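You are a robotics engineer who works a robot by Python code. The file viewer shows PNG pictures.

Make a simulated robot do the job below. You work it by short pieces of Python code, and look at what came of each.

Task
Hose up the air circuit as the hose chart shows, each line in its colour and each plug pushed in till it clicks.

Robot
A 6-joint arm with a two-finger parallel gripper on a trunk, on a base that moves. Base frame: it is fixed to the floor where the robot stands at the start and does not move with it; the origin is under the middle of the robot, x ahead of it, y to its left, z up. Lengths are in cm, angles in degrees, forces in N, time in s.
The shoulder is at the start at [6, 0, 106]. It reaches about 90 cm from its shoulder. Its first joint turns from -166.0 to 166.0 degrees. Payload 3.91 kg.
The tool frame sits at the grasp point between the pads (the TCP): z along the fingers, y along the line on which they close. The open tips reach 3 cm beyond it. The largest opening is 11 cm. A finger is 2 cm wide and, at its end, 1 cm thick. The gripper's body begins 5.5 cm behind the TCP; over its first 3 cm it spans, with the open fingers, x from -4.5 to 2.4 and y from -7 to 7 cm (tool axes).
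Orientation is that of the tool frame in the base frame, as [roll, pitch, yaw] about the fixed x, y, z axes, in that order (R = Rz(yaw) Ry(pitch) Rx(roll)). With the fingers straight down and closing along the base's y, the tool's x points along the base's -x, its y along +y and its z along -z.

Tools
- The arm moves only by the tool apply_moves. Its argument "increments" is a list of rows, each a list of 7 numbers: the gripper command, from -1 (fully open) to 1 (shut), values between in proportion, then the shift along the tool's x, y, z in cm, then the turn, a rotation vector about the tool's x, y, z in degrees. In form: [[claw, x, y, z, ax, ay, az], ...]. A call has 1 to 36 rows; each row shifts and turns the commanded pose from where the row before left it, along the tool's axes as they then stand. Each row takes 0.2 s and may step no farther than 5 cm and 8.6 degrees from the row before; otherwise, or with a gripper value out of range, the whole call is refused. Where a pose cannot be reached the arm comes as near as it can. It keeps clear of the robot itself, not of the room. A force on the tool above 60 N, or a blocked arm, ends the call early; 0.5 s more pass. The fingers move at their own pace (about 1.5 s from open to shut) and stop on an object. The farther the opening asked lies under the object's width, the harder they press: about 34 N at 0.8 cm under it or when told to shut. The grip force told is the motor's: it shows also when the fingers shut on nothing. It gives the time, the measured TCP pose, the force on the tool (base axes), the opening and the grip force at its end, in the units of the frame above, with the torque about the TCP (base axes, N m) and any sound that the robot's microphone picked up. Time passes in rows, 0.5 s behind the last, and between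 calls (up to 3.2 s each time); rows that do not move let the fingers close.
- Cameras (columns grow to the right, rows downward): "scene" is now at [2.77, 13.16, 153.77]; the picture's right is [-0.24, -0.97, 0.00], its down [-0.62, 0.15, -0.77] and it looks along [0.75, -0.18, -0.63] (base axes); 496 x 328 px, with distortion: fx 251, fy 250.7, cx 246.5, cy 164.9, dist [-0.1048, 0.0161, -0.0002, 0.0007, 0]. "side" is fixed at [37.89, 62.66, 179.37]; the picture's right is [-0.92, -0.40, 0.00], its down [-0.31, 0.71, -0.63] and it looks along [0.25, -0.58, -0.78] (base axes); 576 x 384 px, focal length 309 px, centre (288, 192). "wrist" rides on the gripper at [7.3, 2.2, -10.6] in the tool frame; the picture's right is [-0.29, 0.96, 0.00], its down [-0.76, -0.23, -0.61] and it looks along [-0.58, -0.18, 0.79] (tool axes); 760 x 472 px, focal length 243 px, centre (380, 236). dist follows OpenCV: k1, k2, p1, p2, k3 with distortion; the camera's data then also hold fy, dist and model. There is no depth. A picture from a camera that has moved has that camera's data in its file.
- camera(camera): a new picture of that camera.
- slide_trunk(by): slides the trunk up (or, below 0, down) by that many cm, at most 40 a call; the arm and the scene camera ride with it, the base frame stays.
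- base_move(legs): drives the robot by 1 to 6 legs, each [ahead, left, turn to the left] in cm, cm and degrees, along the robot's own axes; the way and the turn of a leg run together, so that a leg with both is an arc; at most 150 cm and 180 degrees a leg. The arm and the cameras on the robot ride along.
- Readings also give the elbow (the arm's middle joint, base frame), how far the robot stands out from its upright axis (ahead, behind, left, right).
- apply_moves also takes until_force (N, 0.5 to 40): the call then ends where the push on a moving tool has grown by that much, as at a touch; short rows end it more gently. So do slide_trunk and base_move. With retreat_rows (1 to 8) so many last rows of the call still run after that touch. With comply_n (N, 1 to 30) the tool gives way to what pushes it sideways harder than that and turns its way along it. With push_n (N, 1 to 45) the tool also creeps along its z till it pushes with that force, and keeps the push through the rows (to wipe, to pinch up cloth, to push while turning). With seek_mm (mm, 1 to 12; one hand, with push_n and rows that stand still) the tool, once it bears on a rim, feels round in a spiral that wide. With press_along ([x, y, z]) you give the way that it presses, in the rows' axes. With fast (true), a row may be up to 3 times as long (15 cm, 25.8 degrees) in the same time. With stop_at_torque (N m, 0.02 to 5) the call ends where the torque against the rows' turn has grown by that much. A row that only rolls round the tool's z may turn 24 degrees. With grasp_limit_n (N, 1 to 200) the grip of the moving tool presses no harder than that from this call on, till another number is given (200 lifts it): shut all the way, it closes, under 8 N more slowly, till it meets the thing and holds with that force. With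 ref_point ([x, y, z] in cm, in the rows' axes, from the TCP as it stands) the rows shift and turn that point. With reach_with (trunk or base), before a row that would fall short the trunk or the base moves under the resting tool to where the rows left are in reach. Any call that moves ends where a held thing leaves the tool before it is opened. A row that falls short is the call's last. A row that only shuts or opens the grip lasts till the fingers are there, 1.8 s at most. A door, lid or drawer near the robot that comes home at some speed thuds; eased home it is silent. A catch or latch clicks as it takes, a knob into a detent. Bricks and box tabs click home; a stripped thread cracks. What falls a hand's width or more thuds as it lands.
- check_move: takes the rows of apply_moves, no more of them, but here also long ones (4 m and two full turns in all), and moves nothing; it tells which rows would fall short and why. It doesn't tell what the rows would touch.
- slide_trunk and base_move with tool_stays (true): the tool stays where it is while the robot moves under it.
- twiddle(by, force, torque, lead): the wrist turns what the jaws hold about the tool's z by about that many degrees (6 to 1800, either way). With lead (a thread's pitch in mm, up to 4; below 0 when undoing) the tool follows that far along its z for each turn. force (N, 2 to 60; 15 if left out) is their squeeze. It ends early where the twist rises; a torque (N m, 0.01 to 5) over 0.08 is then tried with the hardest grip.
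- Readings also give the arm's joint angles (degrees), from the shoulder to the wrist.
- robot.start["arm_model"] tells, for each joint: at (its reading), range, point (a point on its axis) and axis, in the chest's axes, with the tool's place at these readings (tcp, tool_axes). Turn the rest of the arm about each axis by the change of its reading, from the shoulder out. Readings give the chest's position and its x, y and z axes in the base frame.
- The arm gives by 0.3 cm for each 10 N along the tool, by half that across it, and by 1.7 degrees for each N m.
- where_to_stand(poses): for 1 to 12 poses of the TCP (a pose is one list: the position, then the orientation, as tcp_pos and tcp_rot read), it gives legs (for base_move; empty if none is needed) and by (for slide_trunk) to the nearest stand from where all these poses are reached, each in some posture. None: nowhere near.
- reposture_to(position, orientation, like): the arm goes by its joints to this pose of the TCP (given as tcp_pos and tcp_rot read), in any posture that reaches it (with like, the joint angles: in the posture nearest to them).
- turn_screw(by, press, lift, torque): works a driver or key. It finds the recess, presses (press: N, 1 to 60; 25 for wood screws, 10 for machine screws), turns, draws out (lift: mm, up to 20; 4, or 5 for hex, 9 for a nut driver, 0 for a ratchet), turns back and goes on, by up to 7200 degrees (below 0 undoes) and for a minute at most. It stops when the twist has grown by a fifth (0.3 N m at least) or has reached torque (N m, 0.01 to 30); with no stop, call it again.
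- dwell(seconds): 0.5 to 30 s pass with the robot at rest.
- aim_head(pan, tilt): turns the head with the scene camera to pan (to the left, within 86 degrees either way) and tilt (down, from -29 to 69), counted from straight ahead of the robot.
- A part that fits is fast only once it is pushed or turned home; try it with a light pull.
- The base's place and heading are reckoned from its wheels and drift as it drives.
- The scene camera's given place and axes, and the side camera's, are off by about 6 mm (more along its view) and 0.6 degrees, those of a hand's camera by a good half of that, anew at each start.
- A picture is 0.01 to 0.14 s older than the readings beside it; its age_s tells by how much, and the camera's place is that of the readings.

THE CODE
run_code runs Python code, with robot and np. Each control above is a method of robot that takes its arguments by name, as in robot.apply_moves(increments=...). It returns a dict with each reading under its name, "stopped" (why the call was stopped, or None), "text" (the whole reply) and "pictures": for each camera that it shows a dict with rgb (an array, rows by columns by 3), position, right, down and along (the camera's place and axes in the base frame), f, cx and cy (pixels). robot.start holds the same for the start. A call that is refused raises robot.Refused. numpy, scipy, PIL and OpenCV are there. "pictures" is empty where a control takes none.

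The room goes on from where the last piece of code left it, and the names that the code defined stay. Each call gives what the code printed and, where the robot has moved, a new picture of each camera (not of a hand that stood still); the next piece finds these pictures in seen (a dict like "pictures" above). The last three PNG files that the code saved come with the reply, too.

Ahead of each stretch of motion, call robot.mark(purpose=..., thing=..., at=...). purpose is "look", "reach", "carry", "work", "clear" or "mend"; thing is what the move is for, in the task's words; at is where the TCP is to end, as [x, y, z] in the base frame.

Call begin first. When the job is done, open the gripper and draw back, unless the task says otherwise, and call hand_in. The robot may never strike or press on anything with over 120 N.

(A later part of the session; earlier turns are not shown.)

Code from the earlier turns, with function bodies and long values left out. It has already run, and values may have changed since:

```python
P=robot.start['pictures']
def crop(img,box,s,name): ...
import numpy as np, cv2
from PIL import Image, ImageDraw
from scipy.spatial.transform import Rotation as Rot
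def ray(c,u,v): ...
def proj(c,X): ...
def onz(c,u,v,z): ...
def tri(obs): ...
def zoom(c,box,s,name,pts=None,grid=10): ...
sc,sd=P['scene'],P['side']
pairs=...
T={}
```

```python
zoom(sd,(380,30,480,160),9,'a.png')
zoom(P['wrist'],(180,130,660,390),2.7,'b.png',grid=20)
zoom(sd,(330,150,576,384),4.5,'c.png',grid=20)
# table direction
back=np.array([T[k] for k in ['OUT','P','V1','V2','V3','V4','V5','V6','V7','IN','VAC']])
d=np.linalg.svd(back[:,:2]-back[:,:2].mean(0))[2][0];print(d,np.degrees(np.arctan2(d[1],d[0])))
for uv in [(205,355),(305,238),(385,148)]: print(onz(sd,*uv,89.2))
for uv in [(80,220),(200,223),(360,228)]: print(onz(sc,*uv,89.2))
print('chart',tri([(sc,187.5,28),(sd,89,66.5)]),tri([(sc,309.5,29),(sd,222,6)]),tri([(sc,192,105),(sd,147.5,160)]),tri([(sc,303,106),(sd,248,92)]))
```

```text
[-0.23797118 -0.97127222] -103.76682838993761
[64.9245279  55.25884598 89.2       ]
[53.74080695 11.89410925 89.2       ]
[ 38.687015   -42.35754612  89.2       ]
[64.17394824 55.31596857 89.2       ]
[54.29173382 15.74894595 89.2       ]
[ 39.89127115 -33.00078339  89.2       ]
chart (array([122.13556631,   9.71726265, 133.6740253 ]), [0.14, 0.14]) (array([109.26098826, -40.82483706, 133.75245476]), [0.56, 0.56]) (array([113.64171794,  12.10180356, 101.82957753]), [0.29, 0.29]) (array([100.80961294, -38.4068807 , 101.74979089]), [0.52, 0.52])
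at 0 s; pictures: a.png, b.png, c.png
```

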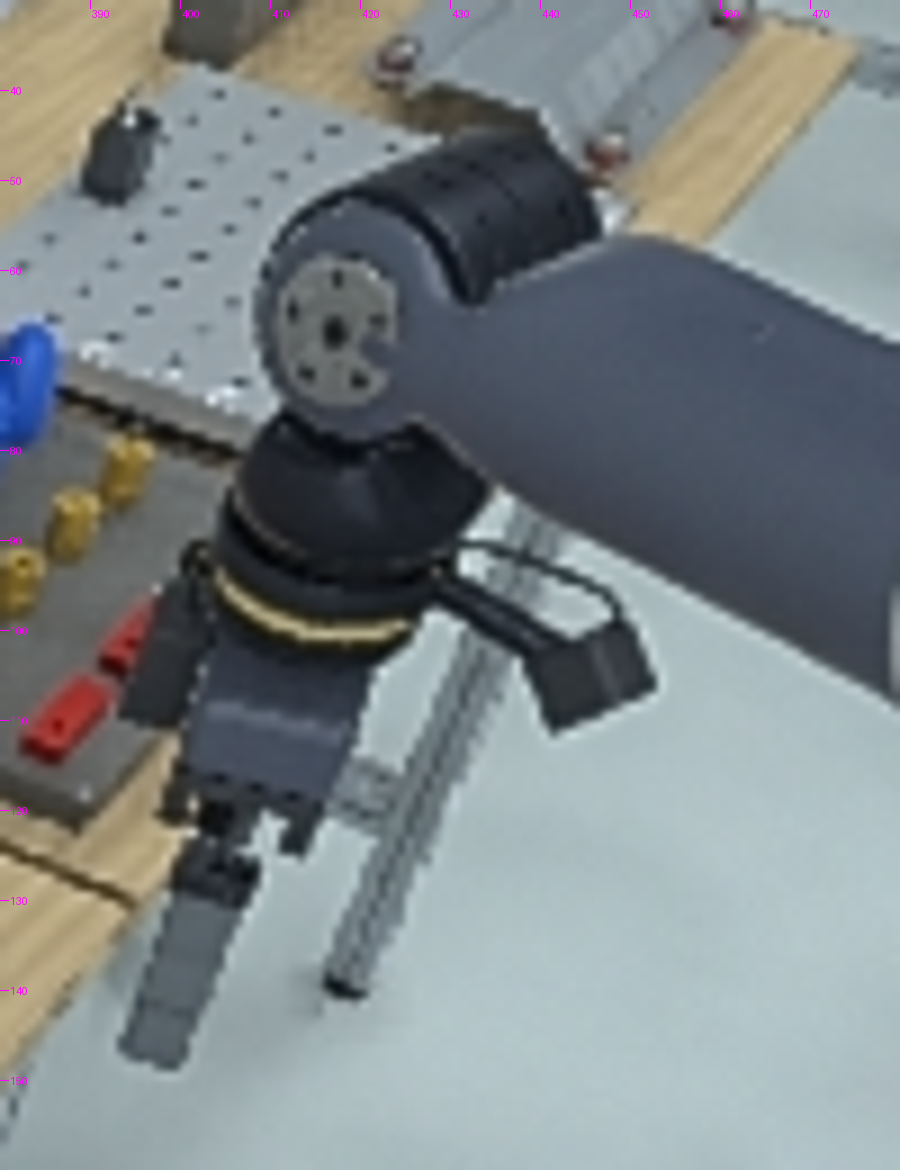

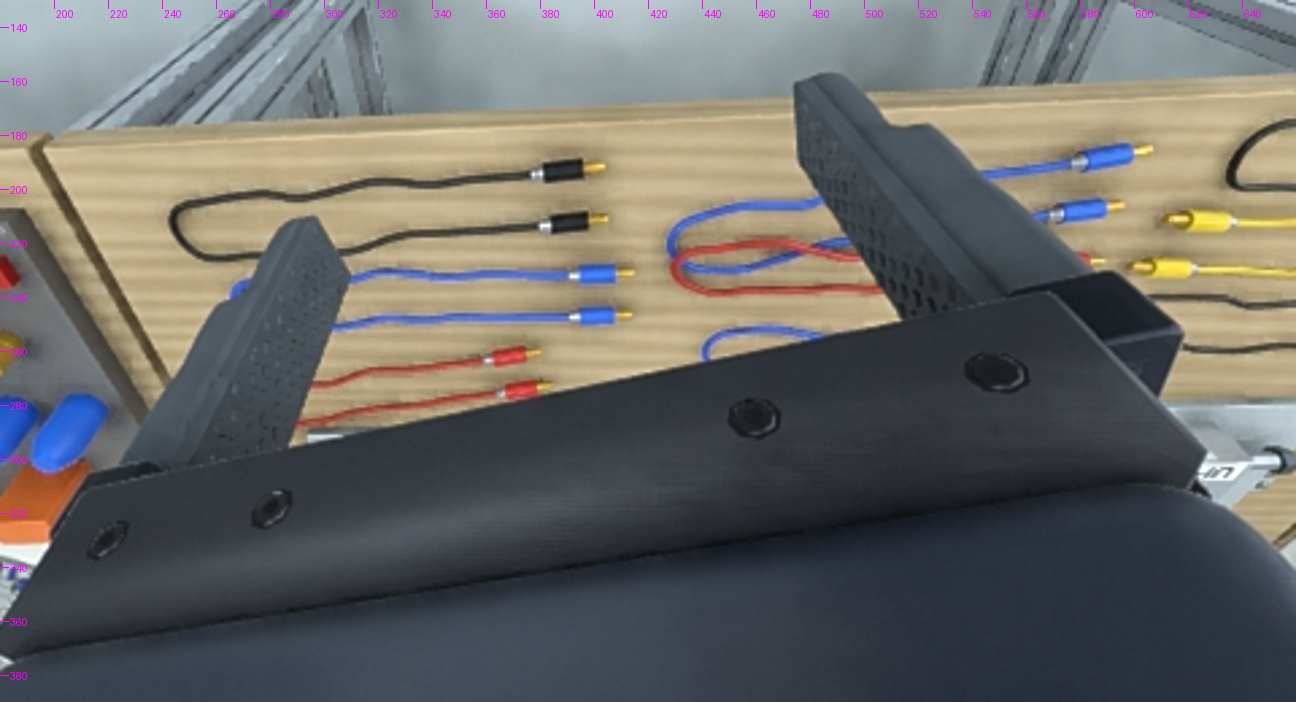

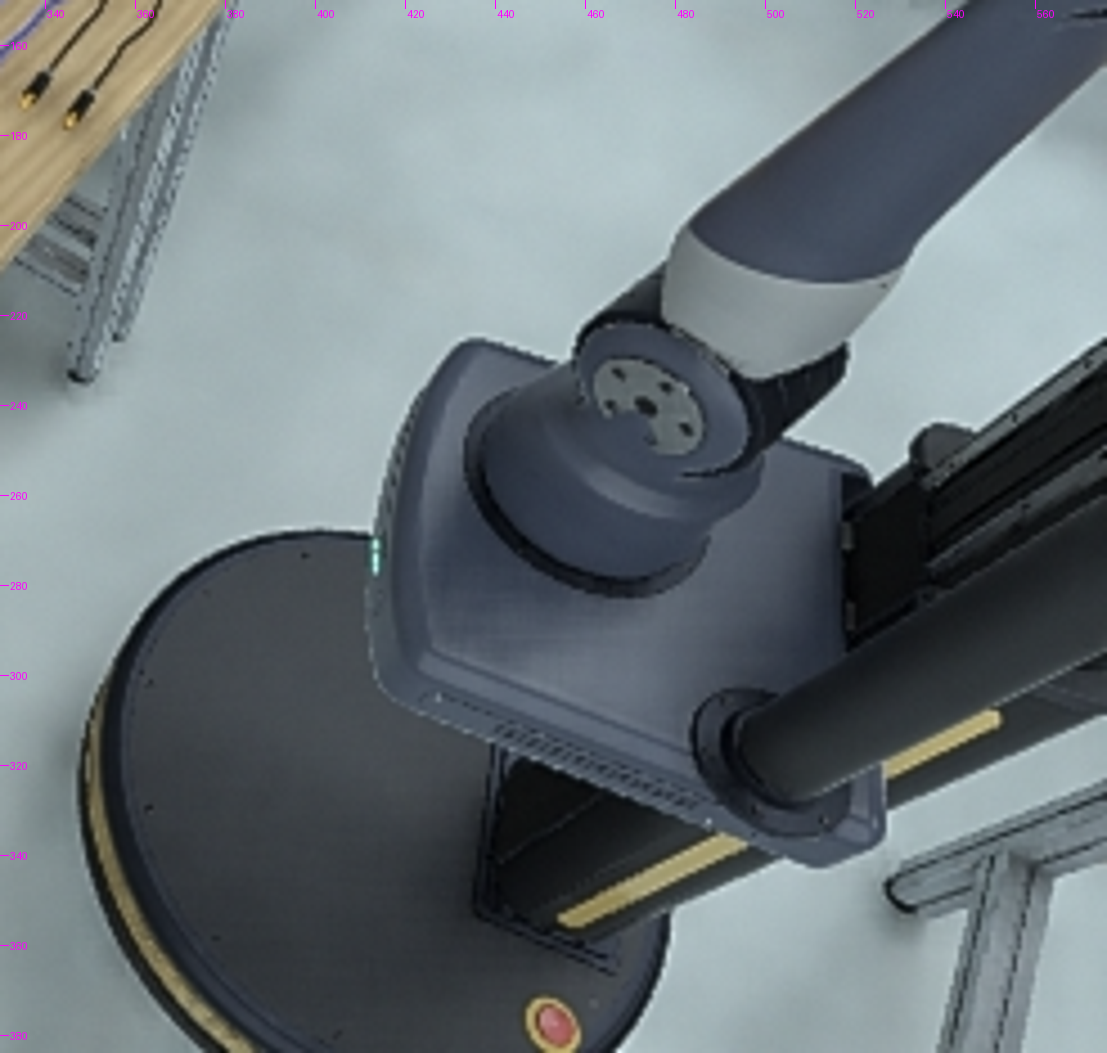

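```python
open('lib2.py','w').write('''
AM=robot.start['arm_model']
JI=[0,1,3,4,5,6]
Q0=np.array(AM['at'])[JI]; PT=np.array(AM['point'])[JI]; AX=np.array(AM['axis'])[JI]; AX=AX/np.linalg.norm(AX,axis=1)[:,None]
RNG=np.array(AM['range'])[JI]; TCP0=np.array(AM['tcp']); RT0=Rot.from_matrix(np.array(AM['tool_axes']).T).as_matrix()
def rv(a):
    t=np.linalg.norm(a)
    if t<1e-12: return np.eye(3)
    k=a/t;K=np.array([[0,-k[2],k[1]],[k[2],0,-k[0]],[-k[1],k[0],0]])
    return np.eye(3)+np.sin(t)*K+(1-np.cos(t))*K@K
def lg(R): return Rot.from_matrix(R).as_rotvec()
def fk(q,ch):
    R=ch[1].copy();t=ch[0].copy();ps=[];ax=[]
    for i in range(6):
        ps.append(R@PT[i]+t);ax.append(R@AX[i])
        Ri=rv(AX[i]*np.radians(q[i]-Q0[i])); t=t+R@(PT[i]-Ri@PT[i]); R=R@Ri
    return R@TCP0+t,R@RT0,np.array(ps),np.array(ax)
def ik(p,R,q,ch,n=60):
    q=np.array(q,float)
    for _ in range(n):
        pp,RR,ps,ax=fk(q,ch)
        e=np.r_[p-pp,20*lg(R@RR.T)]
        if np.linalg.norm(e)<0.01: break
        J=np.vstack([np.cross(ax,pp-ps).T,20*ax.T])
        dq=np.degrees(J.T@np.linalg.solve(J@J.T+0.05*np.eye(6),e))
        q+=dq*min(1,15/np.abs(dq).max())
    return q,np.linalg.norm(e)
TH=np.radians(-13.8)
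U=np.array([np.cos(TH),np.sin(TH),0]);V=np.array([-np.sin(TH),np.cos(TH),0]);Z=np.array([0,0,1.])
def W(u,v,z): return U*u+V*v+Z*z
def uvz(X): X=np.array(X); return np.stack([X@U,X@V,X@Z],-1)
def hdir(a): a=np.radians(a); return U*np.cos(a)+V*np.sin(a)
def Rpick(a,th):
    # a: heading of the plug's tip in the table frame; th: angle between tool z and plug axis
    h=hdir(a);t=np.radians(th)
    z=h*np.cos(t)-Z*np.sin(t);x=h*np.sin(t)+Z*np.cos(t)
    return np.stack([x,np.cross(z,x),z],1)
def Rins(a,th):
    h=hdir(a);t=np.radians(th)
    z=h*np.sin(t)-Z*np.cos(t);x=-h*np.cos(t)-Z*np.sin(t)
    return np.stack([x,np.cross(z,x),z],1)
def RofE(e): return Rot.from_euler('xyz',e,degrees=True).as_matrix()
def EofR(R): return Rot.from_matrix(R).as_euler('xyz',degrees=True)
''')
exec(open('lib2.py').read())
for k in T: print(k,uvz(T[k]).round(1))
# hand geometry from the wrist picture
w=P['wrist'];R0=RofE(robot.start['tcp_rot']);p0=np.array(robot.start['tcp_pos'])
def intool(c,p,R):
    return dict(position=R.T@(np.array(c['position'])-p),right=R.T@c['right'],down=R.T@c['down'],along=R.T@c['along'],f=c['f'],cx=c['cx'],cy=c['cy'])
wt=intool(w,p0,R0);print(wt)
def onpl(c,u,v,i,val):
    o,d=ray(c,u,v);return o+d*(val-o[i])/d[i]
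for uv in [(570,238),(212,311),(627,298)]: print('rail',onpl(wt,*uv,0,2.4).round(2))
for uv in [(474,162),(476,190),(481,158)]: print('finger+',onpl(wt,*uv,1,5.5).round(2))
for uv in [(297,211),(309,232),(305,245)]: print('finger-',onpl(wt,*uv,1,-5.5).round(2))
th=42
G=np.array([-0.55,0,2.55])
for (bu,bv,bz) in [(20,14,106),(20,14,96),(20,14,90),(18,14,96)]:
    ch=(W(bu,bv,bz),rv(Z*TH));print(bu,bv,bz)
    for k in T:
        if k.startswith('plate'): continue
        if k[0].isupper():
            yaw={'OUT':15,'IN':-15,'VAC':-15}.get(k,0)
            R=Rins(yaw,th);p=T[k]+Z*2-R@G;q0=[0,40,70,0,30,0]
        else:
            a=-90 if k[0]=='y' else 90
            R=Rpick(a,th);p=T[k]-R@G;q0=[0,30,100,-60 if a>0 else 60,60,0]
        q,e=ik(p,R,q0,ch,200)
        if k in('OUT','P','V4','VAC','UP','AO','BO','CUPS','k1a','k2b','ya','yb','b2b','r2a','k3b'): print('  ',k,q.round(0),round(e,2))
```

```text
OUT [100.3  42.9  95.8]
P [100.5  26.1  96.5]
V1 [100.3  22.4  96.7]
V2 [100.3  18.6  96.6]
V3 [100.4  14.7  96.6]
V4 [100.4  10.9  96.5]
V5 [100.3   7.1  96.5]
V6 [100.3   3.3  96.5]
V7 [100.2  -0.5  96.5]
IN [100.4 -15.1  95.6]
VAC [100.5 -21.7  95.5]
UP [85.5 46.9 94.2]
DOWN [85.4 31.  94.3]
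AS [85.2 19.8 94.3]
AO [85.2 14.2 94.3]
BS [85.1  2.9 94.3]
BO [85.1 -2.9 94.2]
CUPS [ 84.9 -16.9  94.5]
k1a [73.6 63.9 89.9]
k1b [69.5 64.4 89.9]
ya [62.7 36.5 90. ]
yb [58.5 37.  90.1]
k2a [56.5 65.7 89.9]
k2b [52.4 65.7 89.9]
b1a [75.5 31.1 89.7]
b1b [71.2 31.7 89.9]
r1a [65.5 28.2 89.9]
r1b [61.8 28.9 90.1]
b2a [57.4 27.8 89.9]
b2b [53.1 27.6 90. ]
r2a [ 73.7 -13.2  89.6]
r2b [ 69.4 -13.7  89.7]
b3a [65.4 -6.4 89.7]
b3b [61.  -6.3 89.9]
k3a [56.2 -8.1 90.1]
k3b [52.  -8.5 90.1]
plateFL [79.5 59.8 89.3]
plateBL [105.2  59.7  89.5]
{'position': array([  7.37,   2.09, -10.77]), 'right': array([-0.2899,  0.9571,  0.0012]), 'down': array([-0.7611, -0.2297, -0.6066]), 'along': array([-0.5802, -0.1767,  0.795 ]), 'f': 242.6, 'cx': 380.0, 'cy': 236.0}
rail [ 2.4   5.58 -5.94]
rail [ 2.4  -5.27 -5.87]
rail [ 2.4   5.52 -7.79]
finger+ [1.43 5.5  1.88]
finger+ [-0.28  5.5   1.87]
finger+ [2.11 5.5  0.66]
finger- [ 1.01 -5.5   2.77]
finger- [-0.72 -5.5   2.71]
finger- [-0.81 -5.5   1.41]
20 14 106
   OUT [-23.  65.  36.  -9.  37.  13.] 0.0
   P [-12.  57.  51. -15.  32.  22.] 0.0
   V4 [ 3. 55. 55.  4. 28. -6.] 0.0
   VAC [ 28.  72.  22.  12.  45. -19.] 0.01
   UP [-37.  51.  67. -45.  35.  68.] 0.0
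   AO [-0. 37. 93. -1.  8.  2.] 0.0
   BO [ 21.  41.  86.  48.  19. -62.] 0.0
   CUPS [ 36.  48.  71.  46.  33. -69.] 0.0
   k1a [-35.  62.  59.  60.  45.  86.] 0.0
   ya [-47.  57.  70. -30.  92. -33.] 0.0
   yb [-51.  54.  76. -28.  90. -29.] 0.01
   k2b [-53.  47.  93.  92.  27.  61.] 0.0
   b2b [  7.  33. 125.  66.  54.  27.] 0.0
   r2a [ 43.  74.  35.  34. 105.  46.] 0.0
   k3b [57. 49. 86. 24. 88. 23.] 0.0
20 14 96
   OUT [-23.  61.  27.  -7.  51.  10.] 0.0
   P [-12.  52.  43. -11.  45.  17.] 0.01
   V4 [ 3. 49. 47.  3. 42. -5.] 0.0
   VAC [ 28.  71.   7.  10.  61. -15.] 0.01
   UP [-37.  44.  61. -35.  45.  55.] 0.0
   AO [-0. 27. 87. -1. 23.  1.] 0.0
   BO [ 21.  32.  81.  28.  31. -41.] 0.01
   CUPS [ 36.  41.  65.  35.  43. -55.] 0.0
   k1a [-35.  54.  56.  52.  51.  98.] 0.0
   ya [-47.  47.  68. -31. 102. -39.] 0.0
   yb [-51.  44.  74. -29. 101. -35.] 0.0
   k2b [-53.  35.  91.  66.  29.  90.] 0.0
   b2b [  7.  14. 122.  54.  65.  50.] 0.0
   r2a [ 43.  66.  32.  37. 113.  52.] 0.0
   k3b [ 57.  38.  84.  25. 100.  28.] 0.0
20 14 90
   OUT [-23.  62.  15.  -6.  61.   9.] 0.01
   P [-12.  51.  35. -10.  54.  14.] 0.0
   V4 [ 3. 48. 40.  3. 51. -4.] 0.01
   VAC [ 28.  77. -15.   9.  76. -12.] 1.32
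   UP [-37.  41.  55. -31.  53.  49.] 0.0
   AO [-0. 23. 82. -0. 33.  1.] 0.0
   BO [ 21.  28.  75.  23.  39. -34.] 0.0
   CUPS [ 36.  38.  59.  30.  51. -48.] 0.0
   k1a [-35.  50.  52.  47.  56. 105.] 0.0
   ya [-47.  43.  64. -32. 109. -43.] 0.0
   yb [-51.  39.  70. -30. 108. -39.] 0.0
   k2b [-53.  29.  87.  53.  34. 105.] 0.0
   b2b [  7.   6. 117.  50.  73.  61.] 0.0
   r2a [ 43.  64.  27.  39. 120.  58.] 0.0
   k3b [ 57.  33.  80.  25. 108.  32.] 0.0
18 14 96
   OUT [-22.  67.  16.  -6.  56.   9.] 0.01
   P [-11.  56.  36. -10.  48.  15.] 0.0
   V4 [ 3. 53. 41.  3. 45. -4.] 0.01
   VAC [ 27.  82. -15.   8.  71. -12.] 1.22
   UP [-36.  46.  56. -33.  46.  52.] 0.0
   AO [-0. 30. 83. -0. 25.  1.] 0.0
   BO [ 20.  34.  77.  26.  32. -38.] 0.0
   CUPS [ 34.  43.  61.  33.  44. -52.] 0.0
   k1a [-34.  56.  51.  50.  53.  99.] 0.0
   ya [-45.  49.  64. -32. 102. -41.] 0.0
   yb [-49.  46.  71. -30. 102. -37.] 0.0
   k2b [-51.  36.  88.  64.  31.  91.] 0.0
   b2b [  6.  17. 118.  54.  65.  51.] 0.0
   r2a [ 41.  70.  25.  38. 116.  56.] 0.0
   k3b [ 55.  40.  81.  26. 100.  30.] 0.0
at 0 s; pictures: none, as the robot has not moved
```

```python
robot.mark(purpose="reach",thing="red hose plug (stand at the bench)",at=[53.5,-19.3,110.2])
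r=robot.base_move(legs=[[22.3,9.4,-13.8]])
print(r['text'])
r=robot.slide_trunk(by=-8)
print(r['text'])
```

```text
clock: 2.0
tcp_pos: [53.8, -18.91, 118.12]
tcp_rot: [-180.0, 0.0, 166.6]
wrist_force: [0.7, 0.3, 0.3]
torque: [-0.01, -0.02, 0.0]
gripper_width: 10.98
gripper_force: 0.0
joint angles: [31.3, 6.2, 0.0, 85.1, 0.0, 88.7, -31.3]
elbow: [30.07, 4.59, 142.53]
trunk travel left (down, up): [-50.0, 9.0]
robot x, y, heading: [23.62, 6.65, -13.7]
stands out: [40.8, 29.6, 29.6, 29.6]
chest position: [23.55, 6.78, 106.0]
chest axes: [[0.9727, -0.232, -0.0003], [0.232, 0.9727, -0.0002], [0.0003, 0.0001, 1.0]]
head pan, tilt: [-13.8, 39.4]
clock: 3.6
tcp_pos: [53.83, -18.88, 110.29]
tcp_rot: [-180.0, 0.0, 166.6]
wrist_force: [0.5, 0.0, 0.2]
torque: [0.02, -0.01, 0.02]
gripper_width: 10.98
gripper_force: 0.0
joint angles: [31.2, 6.3, 0.0, 85.5, 0.0, 88.2, -31.2]
elbow: [30.01, 4.74, 134.6]
trunk travel left (down, up): [-42.0, 17.0]
robot x, y, heading: [23.61, 6.65, -13.7]
stands out: [40.8, 29.6, 29.6, 29.6]
chest position: [23.37, 6.79, 98.16]
chest axes: [[0.9728, -0.2318, -0.0002], [0.2318, 0.9728, -0.0001], [0.0002, 0.0001, 1.0]]
head pan, tilt: [-13.8, 39.4]
at 4 s; pictures: scene, wrist, side
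```

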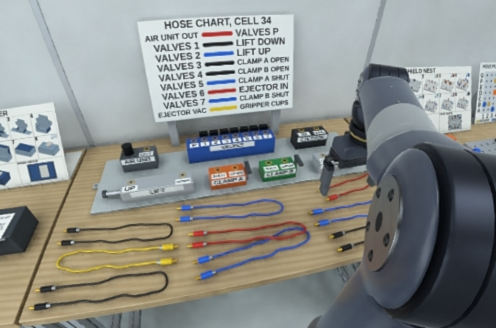

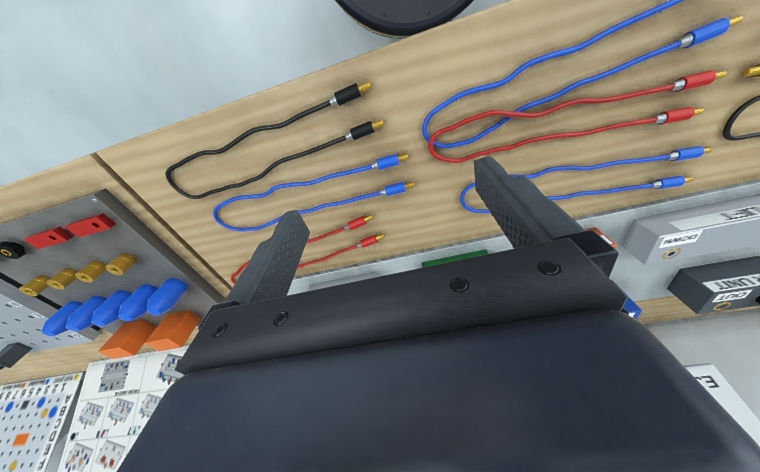

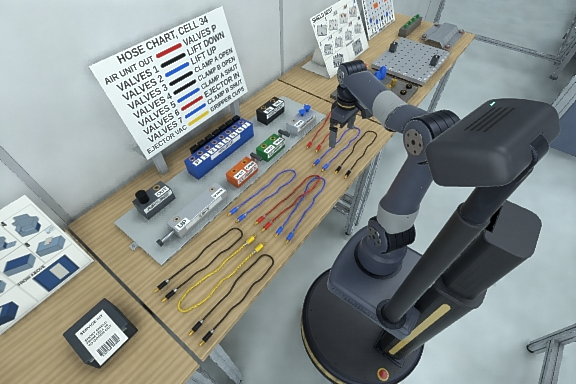

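```python
P1=seen; r1=r
LOG=[]
w=seen['wrist']
print({k:v for k,v in w.items() if k!='rgb'})
zoom(w,(630,5,760,195),6,'a.png')
zoom(w,(315,70,425,260),6,'b.png')
zoom(w,(420,80,580,180),6,'c.png')
```

```text
{'position': array([ 47.33, -14.92, 120.7 ]), 'right': array([ 0.505 ,  0.8631, -0.003 ]), 'down': array([ 0.6865, -0.3996,  0.6076]), 'along': array([ 0.5232, -0.3089, -0.7943]), 'f': 242.6, 'cx': 380.0, 'cy': 236.0, 'age_s': 0.057}
at 4 s; pictures: a.png, b.png, c.png
```

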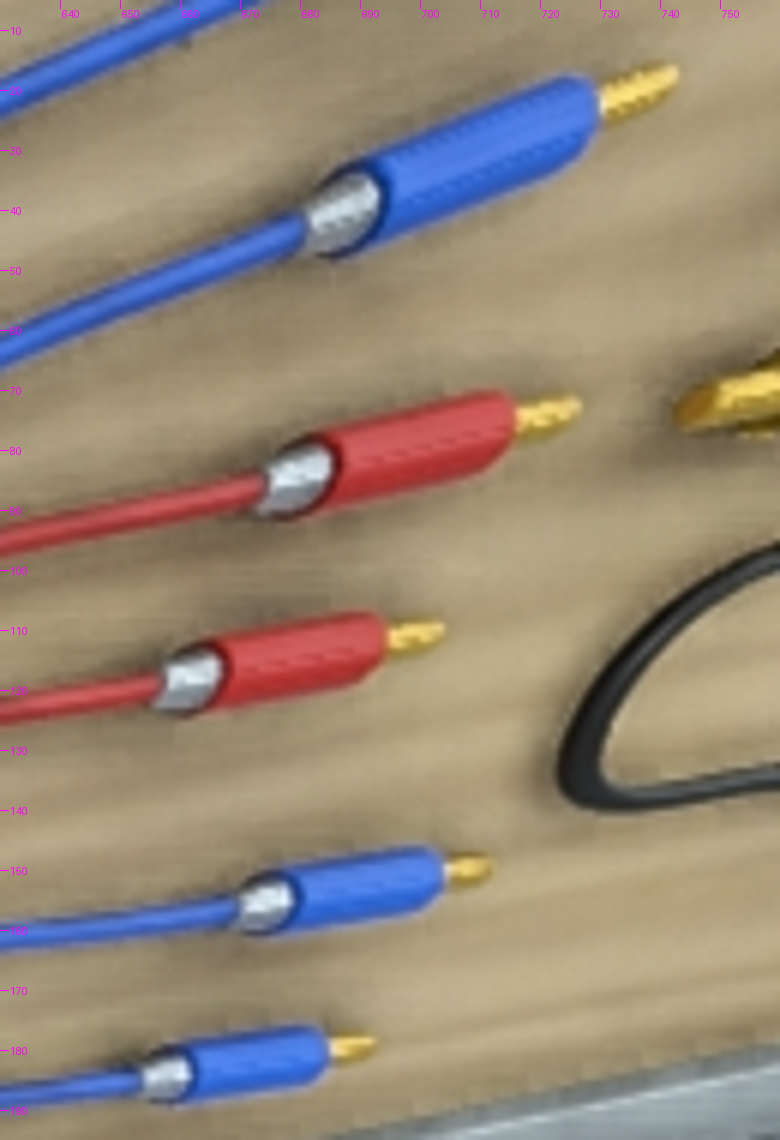

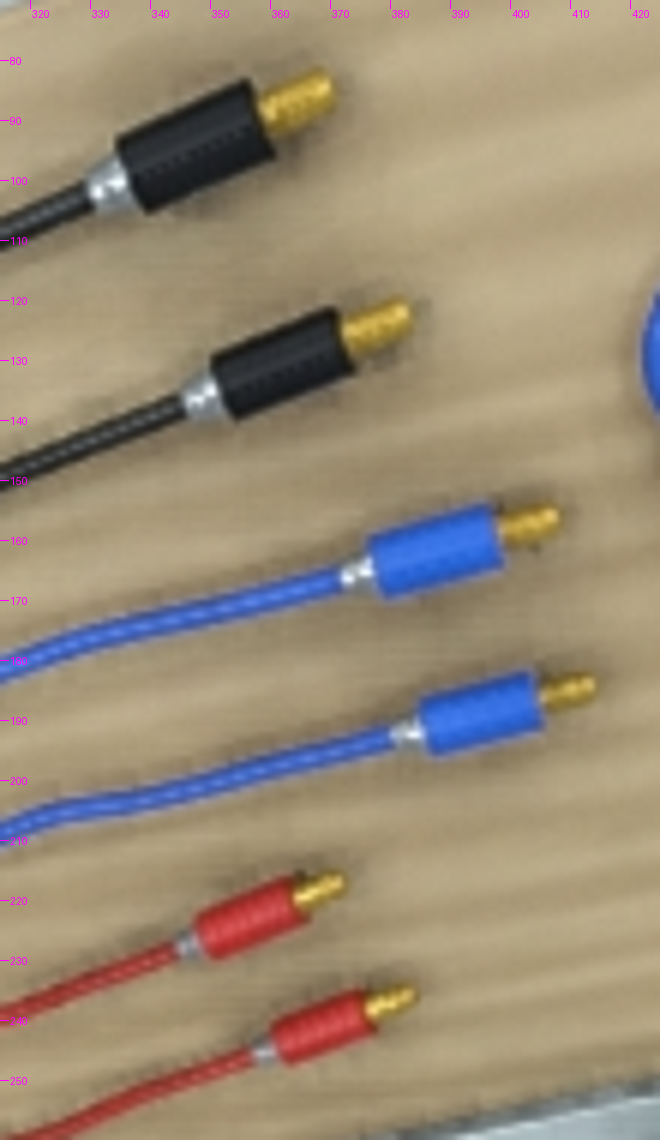

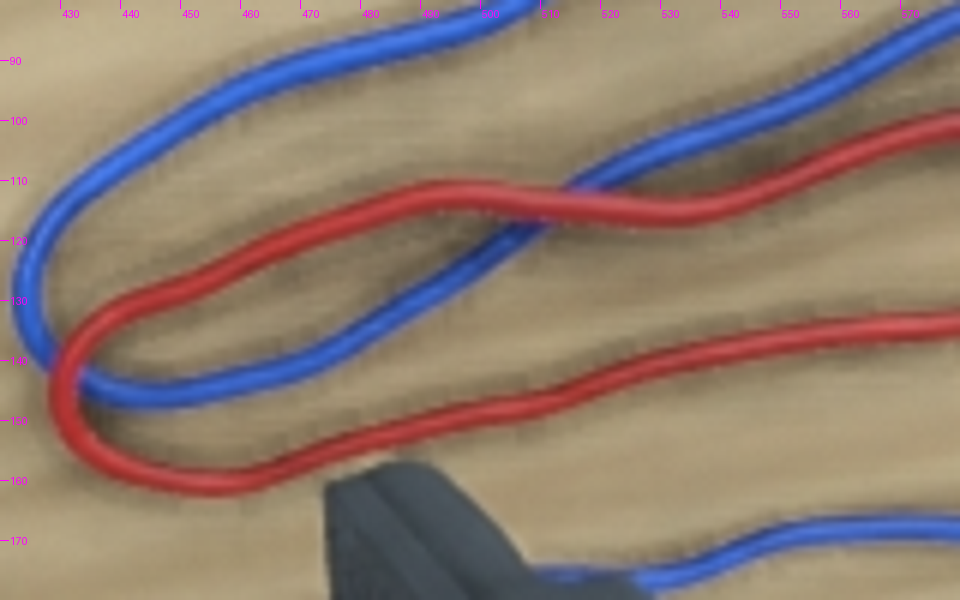

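```python
def f(u,v,z=89.95): return uvz(onz(w,u,v,z))
pts={'k3b':[(370.3,84),(358.5,89.5),(337,98.8),(330,101.8)],'k3a':[(383.3,121.8),(372.3,126.3),(352.3,134.3),(345.5,137)],
'b3b':[(408.3,156),(398,159.3),(377.5,164.5),(372,166.2)],'b3a':[(414.3,184),(404.5,186.8),(385.8,191),(380.5,192.5)],
'r2b':[(372.5,216.7),(364,219.7),(349,225.8),(344.7,227.8)]}
for k,p in pts.items():
    X=np.array([f(*a) for a in p]);print(k,X[1].round(2),np.linalg.norm(np.diff(X,axis=0),axis=1).round(2))
print('width',np.linalg.norm(f(356,83)-f(361,96)),np.linalg.norm(f(370.5,121)-f(374.3,132)),np.linalg.norm(f(396,153.8)-f(399,164.3)))
print('tip',np.linalg.norm(f(364,83.2)-f(366.5,90)))
for k,p in {'r1b':[(727,72.5),(678,85)],'r1a':[(704,110),(660,118.5)],'b2a':[(743,17),(685,41)],'b1b':[(712,149.5),(673,155.5)],'b1a':[(692.7,179),(657,184)]}.items():
    print(k,[f(*a).round(2) for a in p])
for k,uv,z in [('DOWN',(672,254),94.3),('OUT',(697,306),95.8)]: print(k,f(*uv,z))
hose={'k3':[(330,102),(290,120),(250,131),(222,149),(195,156),(168,170),(172,187),(192,198),(230,186),(270,168),(310,152),(345,137)],
'b3':[(372,166),(320,180),(275,184),(240,198),(216,211),(222,227),(250,228),(290,216),(325,205),(380,192)],
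'r1':[(673,86),(620,95),(575,102),(535,115),(495,112),(450,127),(430,143),(455,160),(510,147),(580,134),(655,120)]}
for k,p in hose.items():
    X=np.array([f(*a,89.5) for a in p]);print(k,np.linalg.norm(np.diff(X,axis=0),axis=1).sum())
zoom(seen['scene'],(80,110,360,300),4.5,'a.png',grid=20)
```

```text
k3b [52.08 -6.5  89.95] [1.4  2.6  0.87]
k3a [56.09 -6.2  89.95] [1.39 2.6  0.91]
b3b [60.8  -4.23 89.95] [1.36 2.73 0.76]
b3a [64.8  -4.3  89.95] [1.38 2.65 0.78]
r2b [ 68.37 -11.42  89.95] [1.41 2.62 0.8 ]
width 1.3134330876488358 1.2939579986297927 1.4363752256841658
tip 0.6783356350219477
r1b [array([61.62, 31.09, 89.95]), array([61.47, 26.66, 89.95])]
r1a [array([65.15, 30.52, 89.95]), array([64.76, 26.08, 89.95])]
b2a [array([56.82, 30.16, 89.95]), array([57.34, 25.73, 89.95])]
b1b [array([70.71, 33.66, 89.95]), array([70.21, 29.32, 89.95])]
b1a [array([74.67, 33.18, 89.95]), array([74.15, 28.86, 89.95])]
DOWN [83.91724727 30.53651791 94.3       ]
OUT [96.43064677 37.28366689 95.8       ]
k3 54.02632768404932
b3 53.71098392104555
r1 54.530731941952155
at 4 s; pictures: a.png
```

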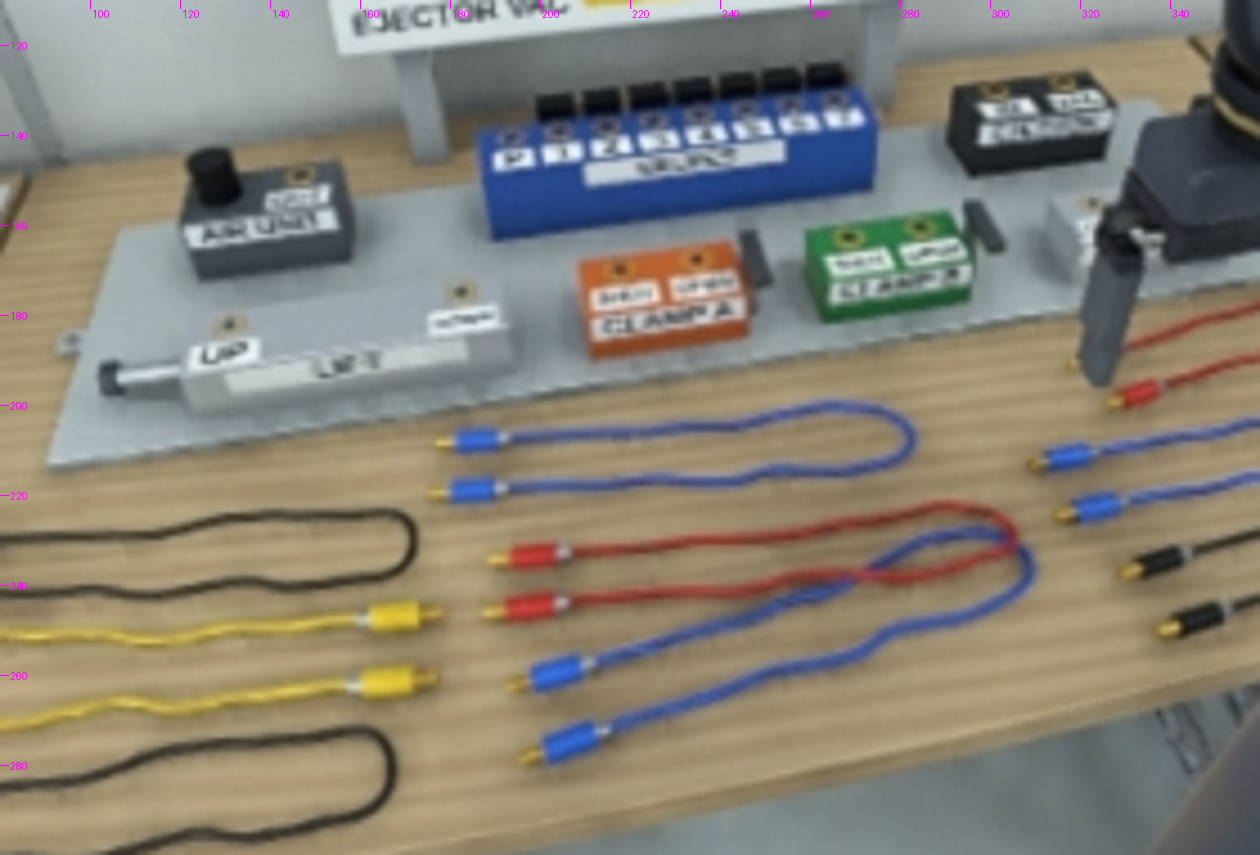

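```python
for i in range(3):
    c=robot.camera(camera='wrist')
    print(c.keys()); print(c['text'])
    print({k:v for k,v in c['pictures']['wrist'].items() if k!='rgb'})
print(robot.check_move(increments=[[-1,0,0,0,0,0,0]]))
print(open('now.json').read()[:1500])
```

```text
dict_keys(['stopped', 'text', 'taken', 'pictures'])
taken
{'position': array([ 47.33, -14.92, 120.7 ]), 'right': array([ 0.505 ,  0.8631, -0.003 ]), 'down': array([ 0.6865, -0.3996,  0.6076]), 'along': array([ 0.5232, -0.3089, -0.7943]), 'f': 242.6, 'cx': 380.0, 'cy': 236.0, 'age_s': 0.057}
dict_keys(['stopped', 'text', 'taken', 'pictures'])
taken
{'position': array([ 47.33, -14.92, 120.7 ]), 'right': array([ 0.505 ,  0.8631, -0.003 ]), 'down': array([ 0.6865, -0.3996,  0.6076]), 'along': array([ 0.5232, -0.3089, -0.7943]), 'f': 242.6, 'cx': 380.0, 'cy': 236.0, 'age_s': 0.057}
dict_keys(['stopped', 'text', 'taken', 'pictures'])
taken
{'position': array([ 47.33, -14.92, 120.7 ]), 'right': array([ 0.505 ,  0.8631, -0.003 ]), 'down': array([ 0.6865, -0.3996,  0.6076]), 'along': array([ 0.5232, -0.3089, -0.7943]), 'f': 242.6, 'cx': 380.0, 'cy': 236.0, 'age_s': 0.057}
{'stopped': None, 'text': 'every row is in reach', 'every row is in reach': '', 'pictures': {}}
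{"scene": "pics/004_scene", "wrist": "pics/004_wrist", "side": "pics/004_side"}
at 4 s; pictures: scene, wrist, side
```

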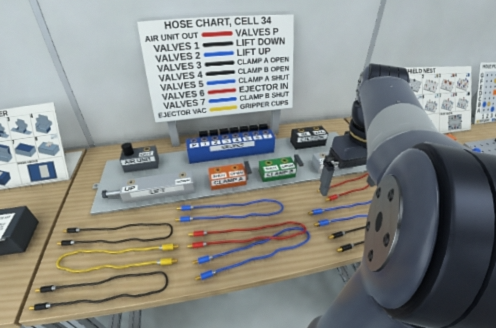

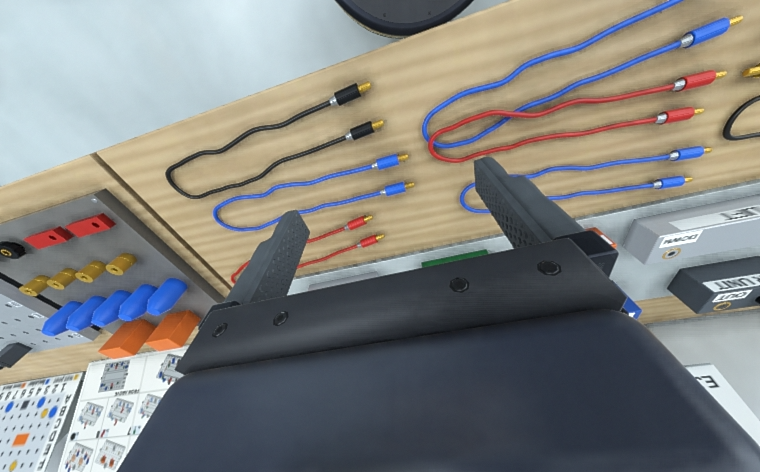

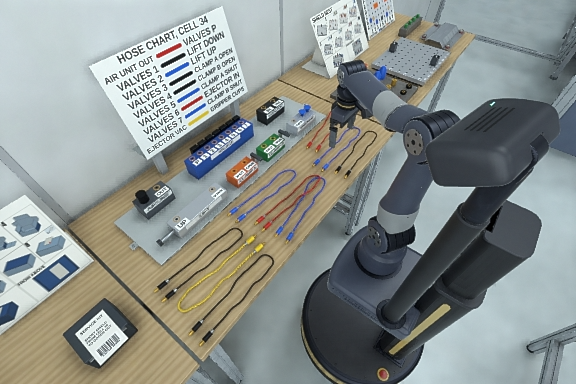

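```python
open('lib3.py','w').write('''
from scipy.interpolate import CubicSpline, PchipInterpolator
from scipy.spatial.transform import RotationSpline, Slerp
def claw(wd): return float(np.clip(1-2*wd/11.0,-1,1))
class S: pass
def upd(r,p=None,R=None):
    S.r=r; S.pm=np.array(r['tcp_pos']); S.Rm=RofE(r['tcp_rot']); S.q=np.array(r['joint angles'])[JI]
    if p is None or r['stopped']: S.p,S.R=S.pm.copy(),S.Rm.copy()
    else: S.p,S.R=p.copy(),R.copy()
    rec=dict(r={k:v for k,v in r.items() if k!='pictures'},pics=r.get('pictures',{}),p=S.p.copy(),R=S.R.copy()); LOG.append(rec)
    d=S.R.T@(S.pm-S.p)
    extra=[l for l in r['text'].split('\\n') if not l.split(':')[0] in('clock','tcp_pos','tcp_rot','wrist_force','torque','gripper_width','gripper_force','joint angles','elbow','trunk travel left (down, up)','robot x, y, heading','stands out','chest position','chest axes','head pan, tilt')]
    print('#%d t%.1f tcp(uvz)'%(len(LOG)-1,r['clock']),uvz(S.pm).round(2),'err',uvz(S.pm-S.p).round(2),np.degrees(uvz(lg(S.Rm@S.R.T))).round(1),'F',uvz(np.array(r['wrist_force'])).round(1),'T',uvz(np.array(r['torque'])).round(2),'w',r['gripper_width'],r['gripper_force'],'q',S.q,'chestz',r['chest position'][2],'stop:',r['stopped'],extra)
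def rows_of(poses,cl,p=None,R=None):
    p=S.p if p is None else p; R=S.R if R is None else R
    rows=[]
    for i,(pp,RR) in enumerate(poses):
        c=cl[i] if hasattr(cl,'__len__') else cl
        rows.append([float(c)]+[float(x) for x in R.T@(pp-p)]+[float(x) for x in np.degrees(lg(R.T@RR))]); p,R=pp,RR
    return rows
def path(wps,ref=None,vmax=4.0,wmax=7.5,acc=1.3,start=None,vend=0.0):
    # wps: (point of ref, R); a smooth path with eased ends, sampled to rows
    ref=G if ref is None else ref
    p0,R0=(S.p,S.R) if start is None else start
    Pn=np.array([p0+R0@ref]+[w[0] for w in wps]); Rs=[R0]+[w[1] for w in wps]
    seg=[max(np.linalg.norm(Pn[i+1]-Pn[i])/vmax,np.degrees(np.linalg.norm(lg(Rs[i].T@Rs[i+1])))/wmax,1e-3) for i in range(len(wps))]
    t=np.r_[0,np.cumsum(seg)]
    ts=np.linspace(0,t[-1],400)
    if len(wps)>1:
        Pp=PchipInterpolator(t,uvz(Pn))(ts); Pp=Pp@np.array([U,V,Z])
        Rm=Rs[len(Rs)//2]
        rvs=np.array([lg(R_@Rm.T) for R_ in Rs])
        RR=Rot.from_rotvec(PchipInterpolator(t,rvs)(ts))*Rot.from_matrix(Rm)
    else:
        Pp=Pn[0]+np.outer(ts/t[-1],Pn[1]-Pn[0]); RR=Slerp([0,t[-1]],Rot.from_matrix(np.array(Rs)))(ts)
    tc=Pp-RR.apply(ref)
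    ds=np.maximum(np.linalg.norm(np.diff(tc,axis=0),axis=1)/vmax,np.degrees((RR[:-1].inv()*RR[1:]).magnitude())/wmax)+1e-9
    s=np.r_[0,np.cumsum(ds)];L=s[-1]
    a=acc/vmax
    n=max(1,int(np.ceil(L)))
    while True:
        k=np.arange(n)+0.5
        v=np.minimum(1,np.minimum(a*k+0.05,a*(n-k)+0.05+vend))
        if v.sum()>=L: break
        n+=1
    si=np.cumsum(v)/v.sum()*L
    ti=np.interp(si,s,ts); ti[-1]=ts[-1]
    sl=Slerp(ts,RR)
    out=[]
    for x in ti:
        R_=sl(x).as_matrix(); g=np.array([np.interp(x,ts,Pp[:,j]) for j in range(3)])
        out.append((g-R_@ref,R_))
    return out
def chest(): return (np.array(S.r['chest position']),Rot.from_matrix(np.array(S.r['chest axes']).T).as_matrix())
HAND=np.array([[-1,-2,3],[-1,2,3],[1,-2,3],[1,2,3],[-2.4,-6,-5.8],[-2.4,6,-5.8],[2.4,-6,-5.8],[2.4,6,-5.8],[-4.5,-2.5,-7.5],[-4.5,2.5,-7.5],[8.5,0.5,-9.6],[8.5,4,-9.6],[10.5,0.5,-12],[10.5,4,-12]])
def sim(poses,q=None,verbose=True):
    q=S.q.copy() if q is None else q;ch=chest();Qs=[q];E=[]
    for p,R in poses:
        q,e=ik(p,R,q,ch);Qs.append(q);E.append(e)
    Qs=np.array(Qs)
    ok=max(E)<0.1 and (Qs>=RNG[:,0]+1).all() and (Qs<=RNG[:,1]-1).all()
    if verbose: print('sim n',len(poses),'ok',ok,'min',Qs.min(0).round(),'max',Qs.max(0).round(),'step',np.abs(np.diff(Qs,axis=0)).max(0).round(),'end',Qs[-1].round())
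    return ok,Qs
def go(poses,cl,check=True,**kw):
    rows=rows_of(poses,cl)
    if check:
        ok,_=sim(poses)
        t=robot.check_move(increments=rows)['text']
        if not ok or t!='every row is in reach':
            raise RuntimeError('not moved: '+t)
    r=robot.apply_moves(increments=rows,**kw)
    upd(r,*poses[-1]); return r
''')
exec(open('lib3.py').read())
upd(r1); S.p[2]-=0.1
TH_=42
G=np.array([-0.62,0,2.58])
Rg=Rpick(87,TH_)
ps=path([(W(61.6,27.9,96.5),Rg)])
ok,Qs=sim(ps);print(Qs.round())
print(robot.check_move(increments=rows_of(ps,claw(2.6)))['text'])
if ok:
    robot.mark(purpose="reach",thing="red hose, first plug",at=list(ps[-1][0]))
    go(ps,claw(2.6))
```

```text
#0 t3.6 tcp(uvz) [ 56.78  -5.49 110.29] err [0. 0. 0.] [0. 0. 0.] F [0.5 0.1 0.2] T [ 0.02 -0.    0.02] w 10.98 0.0 q [ 31.2   6.3  85.5   0.   88.2 -31.2] chestz 98.16 stop: None []
sim n 17 ok True min [  2.   6.  85.   0.  67. -31.] max [ 31.  17. 108.  54.  94.  64.] step [2. 1. 3. 5. 4. 8.] end [  2.  17. 108.  54.  67.  64.]
[[ 31.   6.  86.   0.  88. -31.]
 [ 31.   7.  85.   0.  89. -29.]
 [ 29.   7.  86.   1.  90. -24.]
 [ 27.   8.  86.   3.  92. -17.]
 [ 24.   9.  86.   5.  93.  -8.]
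 [ 22.  10.  87.   8.  94.  -0.]
 [ 20.  11.  88.  11.  94.   8.]
 [ 19.  12.  89.  15.  94.  15.]
 [ 17.  13.  91.  19.  93.  23.]
 [ 15.  13.  92.  23.  91.  29.]
 [ 14.  14.  94.  27.  89.  36.]
 [ 12.  15.  96.  31.  86.  42.]
 [ 10.  15.  98.  35.  83.  48.]
 [  8.  16. 101.  40.  79.  53.]
 [  6.  16. 103.  45.  75.  57.]
 [  4.  16. 106.  50.  71.  61.]
 [  3.  17. 107.  53.  68.  63.]
 [  2.  17. 108.  54.  67.  64.]]
every row is in reach
sim n 17 ok True min [  2.   6.  85.   0.  67. -31.] max [ 31.  17. 108.  54.  94.  64.] step [2. 1. 3. 5. 4. 8.] end [  2.  17. 108.  54.  67.  64.]
#1 t7.5 tcp(uvz) [61.47 26.51 98.64] err [-0.05  0.11 -0.05] [-0.  -0.1  0.1] F [0.5 0.5 0.3] T [0.   0.   0.04] w 2.56 0.1 q [  2.   16.7 108.   54.1  66.6  63.3] chestz 98.16 stop: None ["joints allow a turn about the tool's z of: [100.0, -230.0]"]
at 7 s; pictures: scene, wrist, side
```

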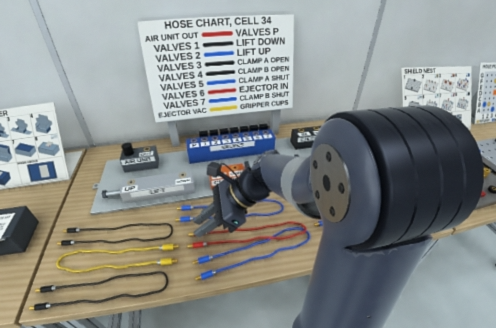

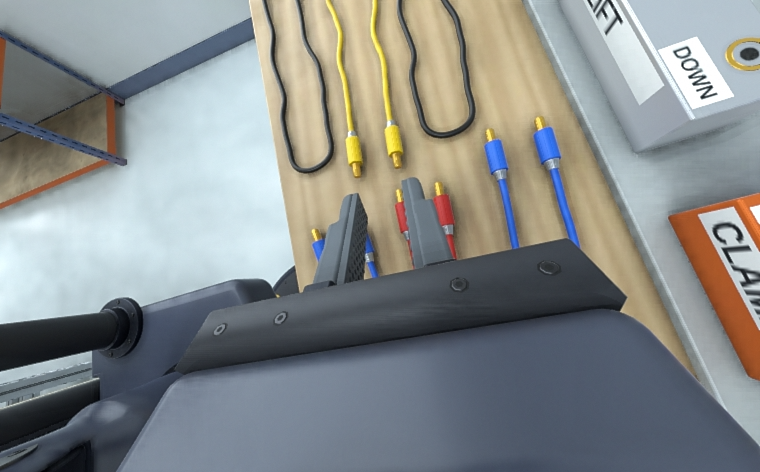

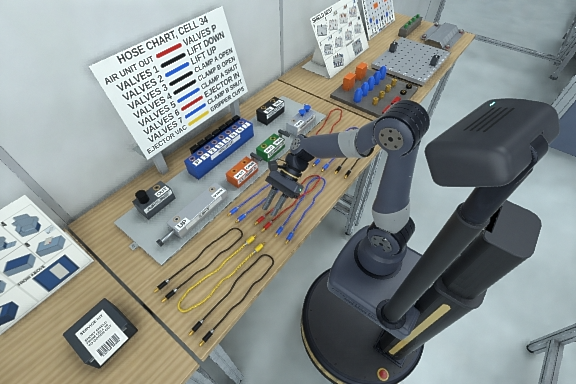

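```python
P2=seen; w=seen['wrist']
print(intool(w,S.p,S.R))
zoom(w,(300,110,470,290),7,'a.png')
zoom(w,(470,105,600,200),8,'b.png')
zoom(w,(620,20,760,260),5,'c.png')
```

```text
{'position': array([  7.43244809,   2.12082192, -10.4307109 ]), 'right': array([-0.29032941,  0.95696479, -0.00172881]), 'down': array([-0.75988821, -0.23166771, -0.60736572]), 'along': array([-0.58161389, -0.17502329,  0.79442883]), 'f': 242.6, 'cx': 380.0, 'cy': 236.0}
at 7 s; pictures: a.png, b.png, c.png
```

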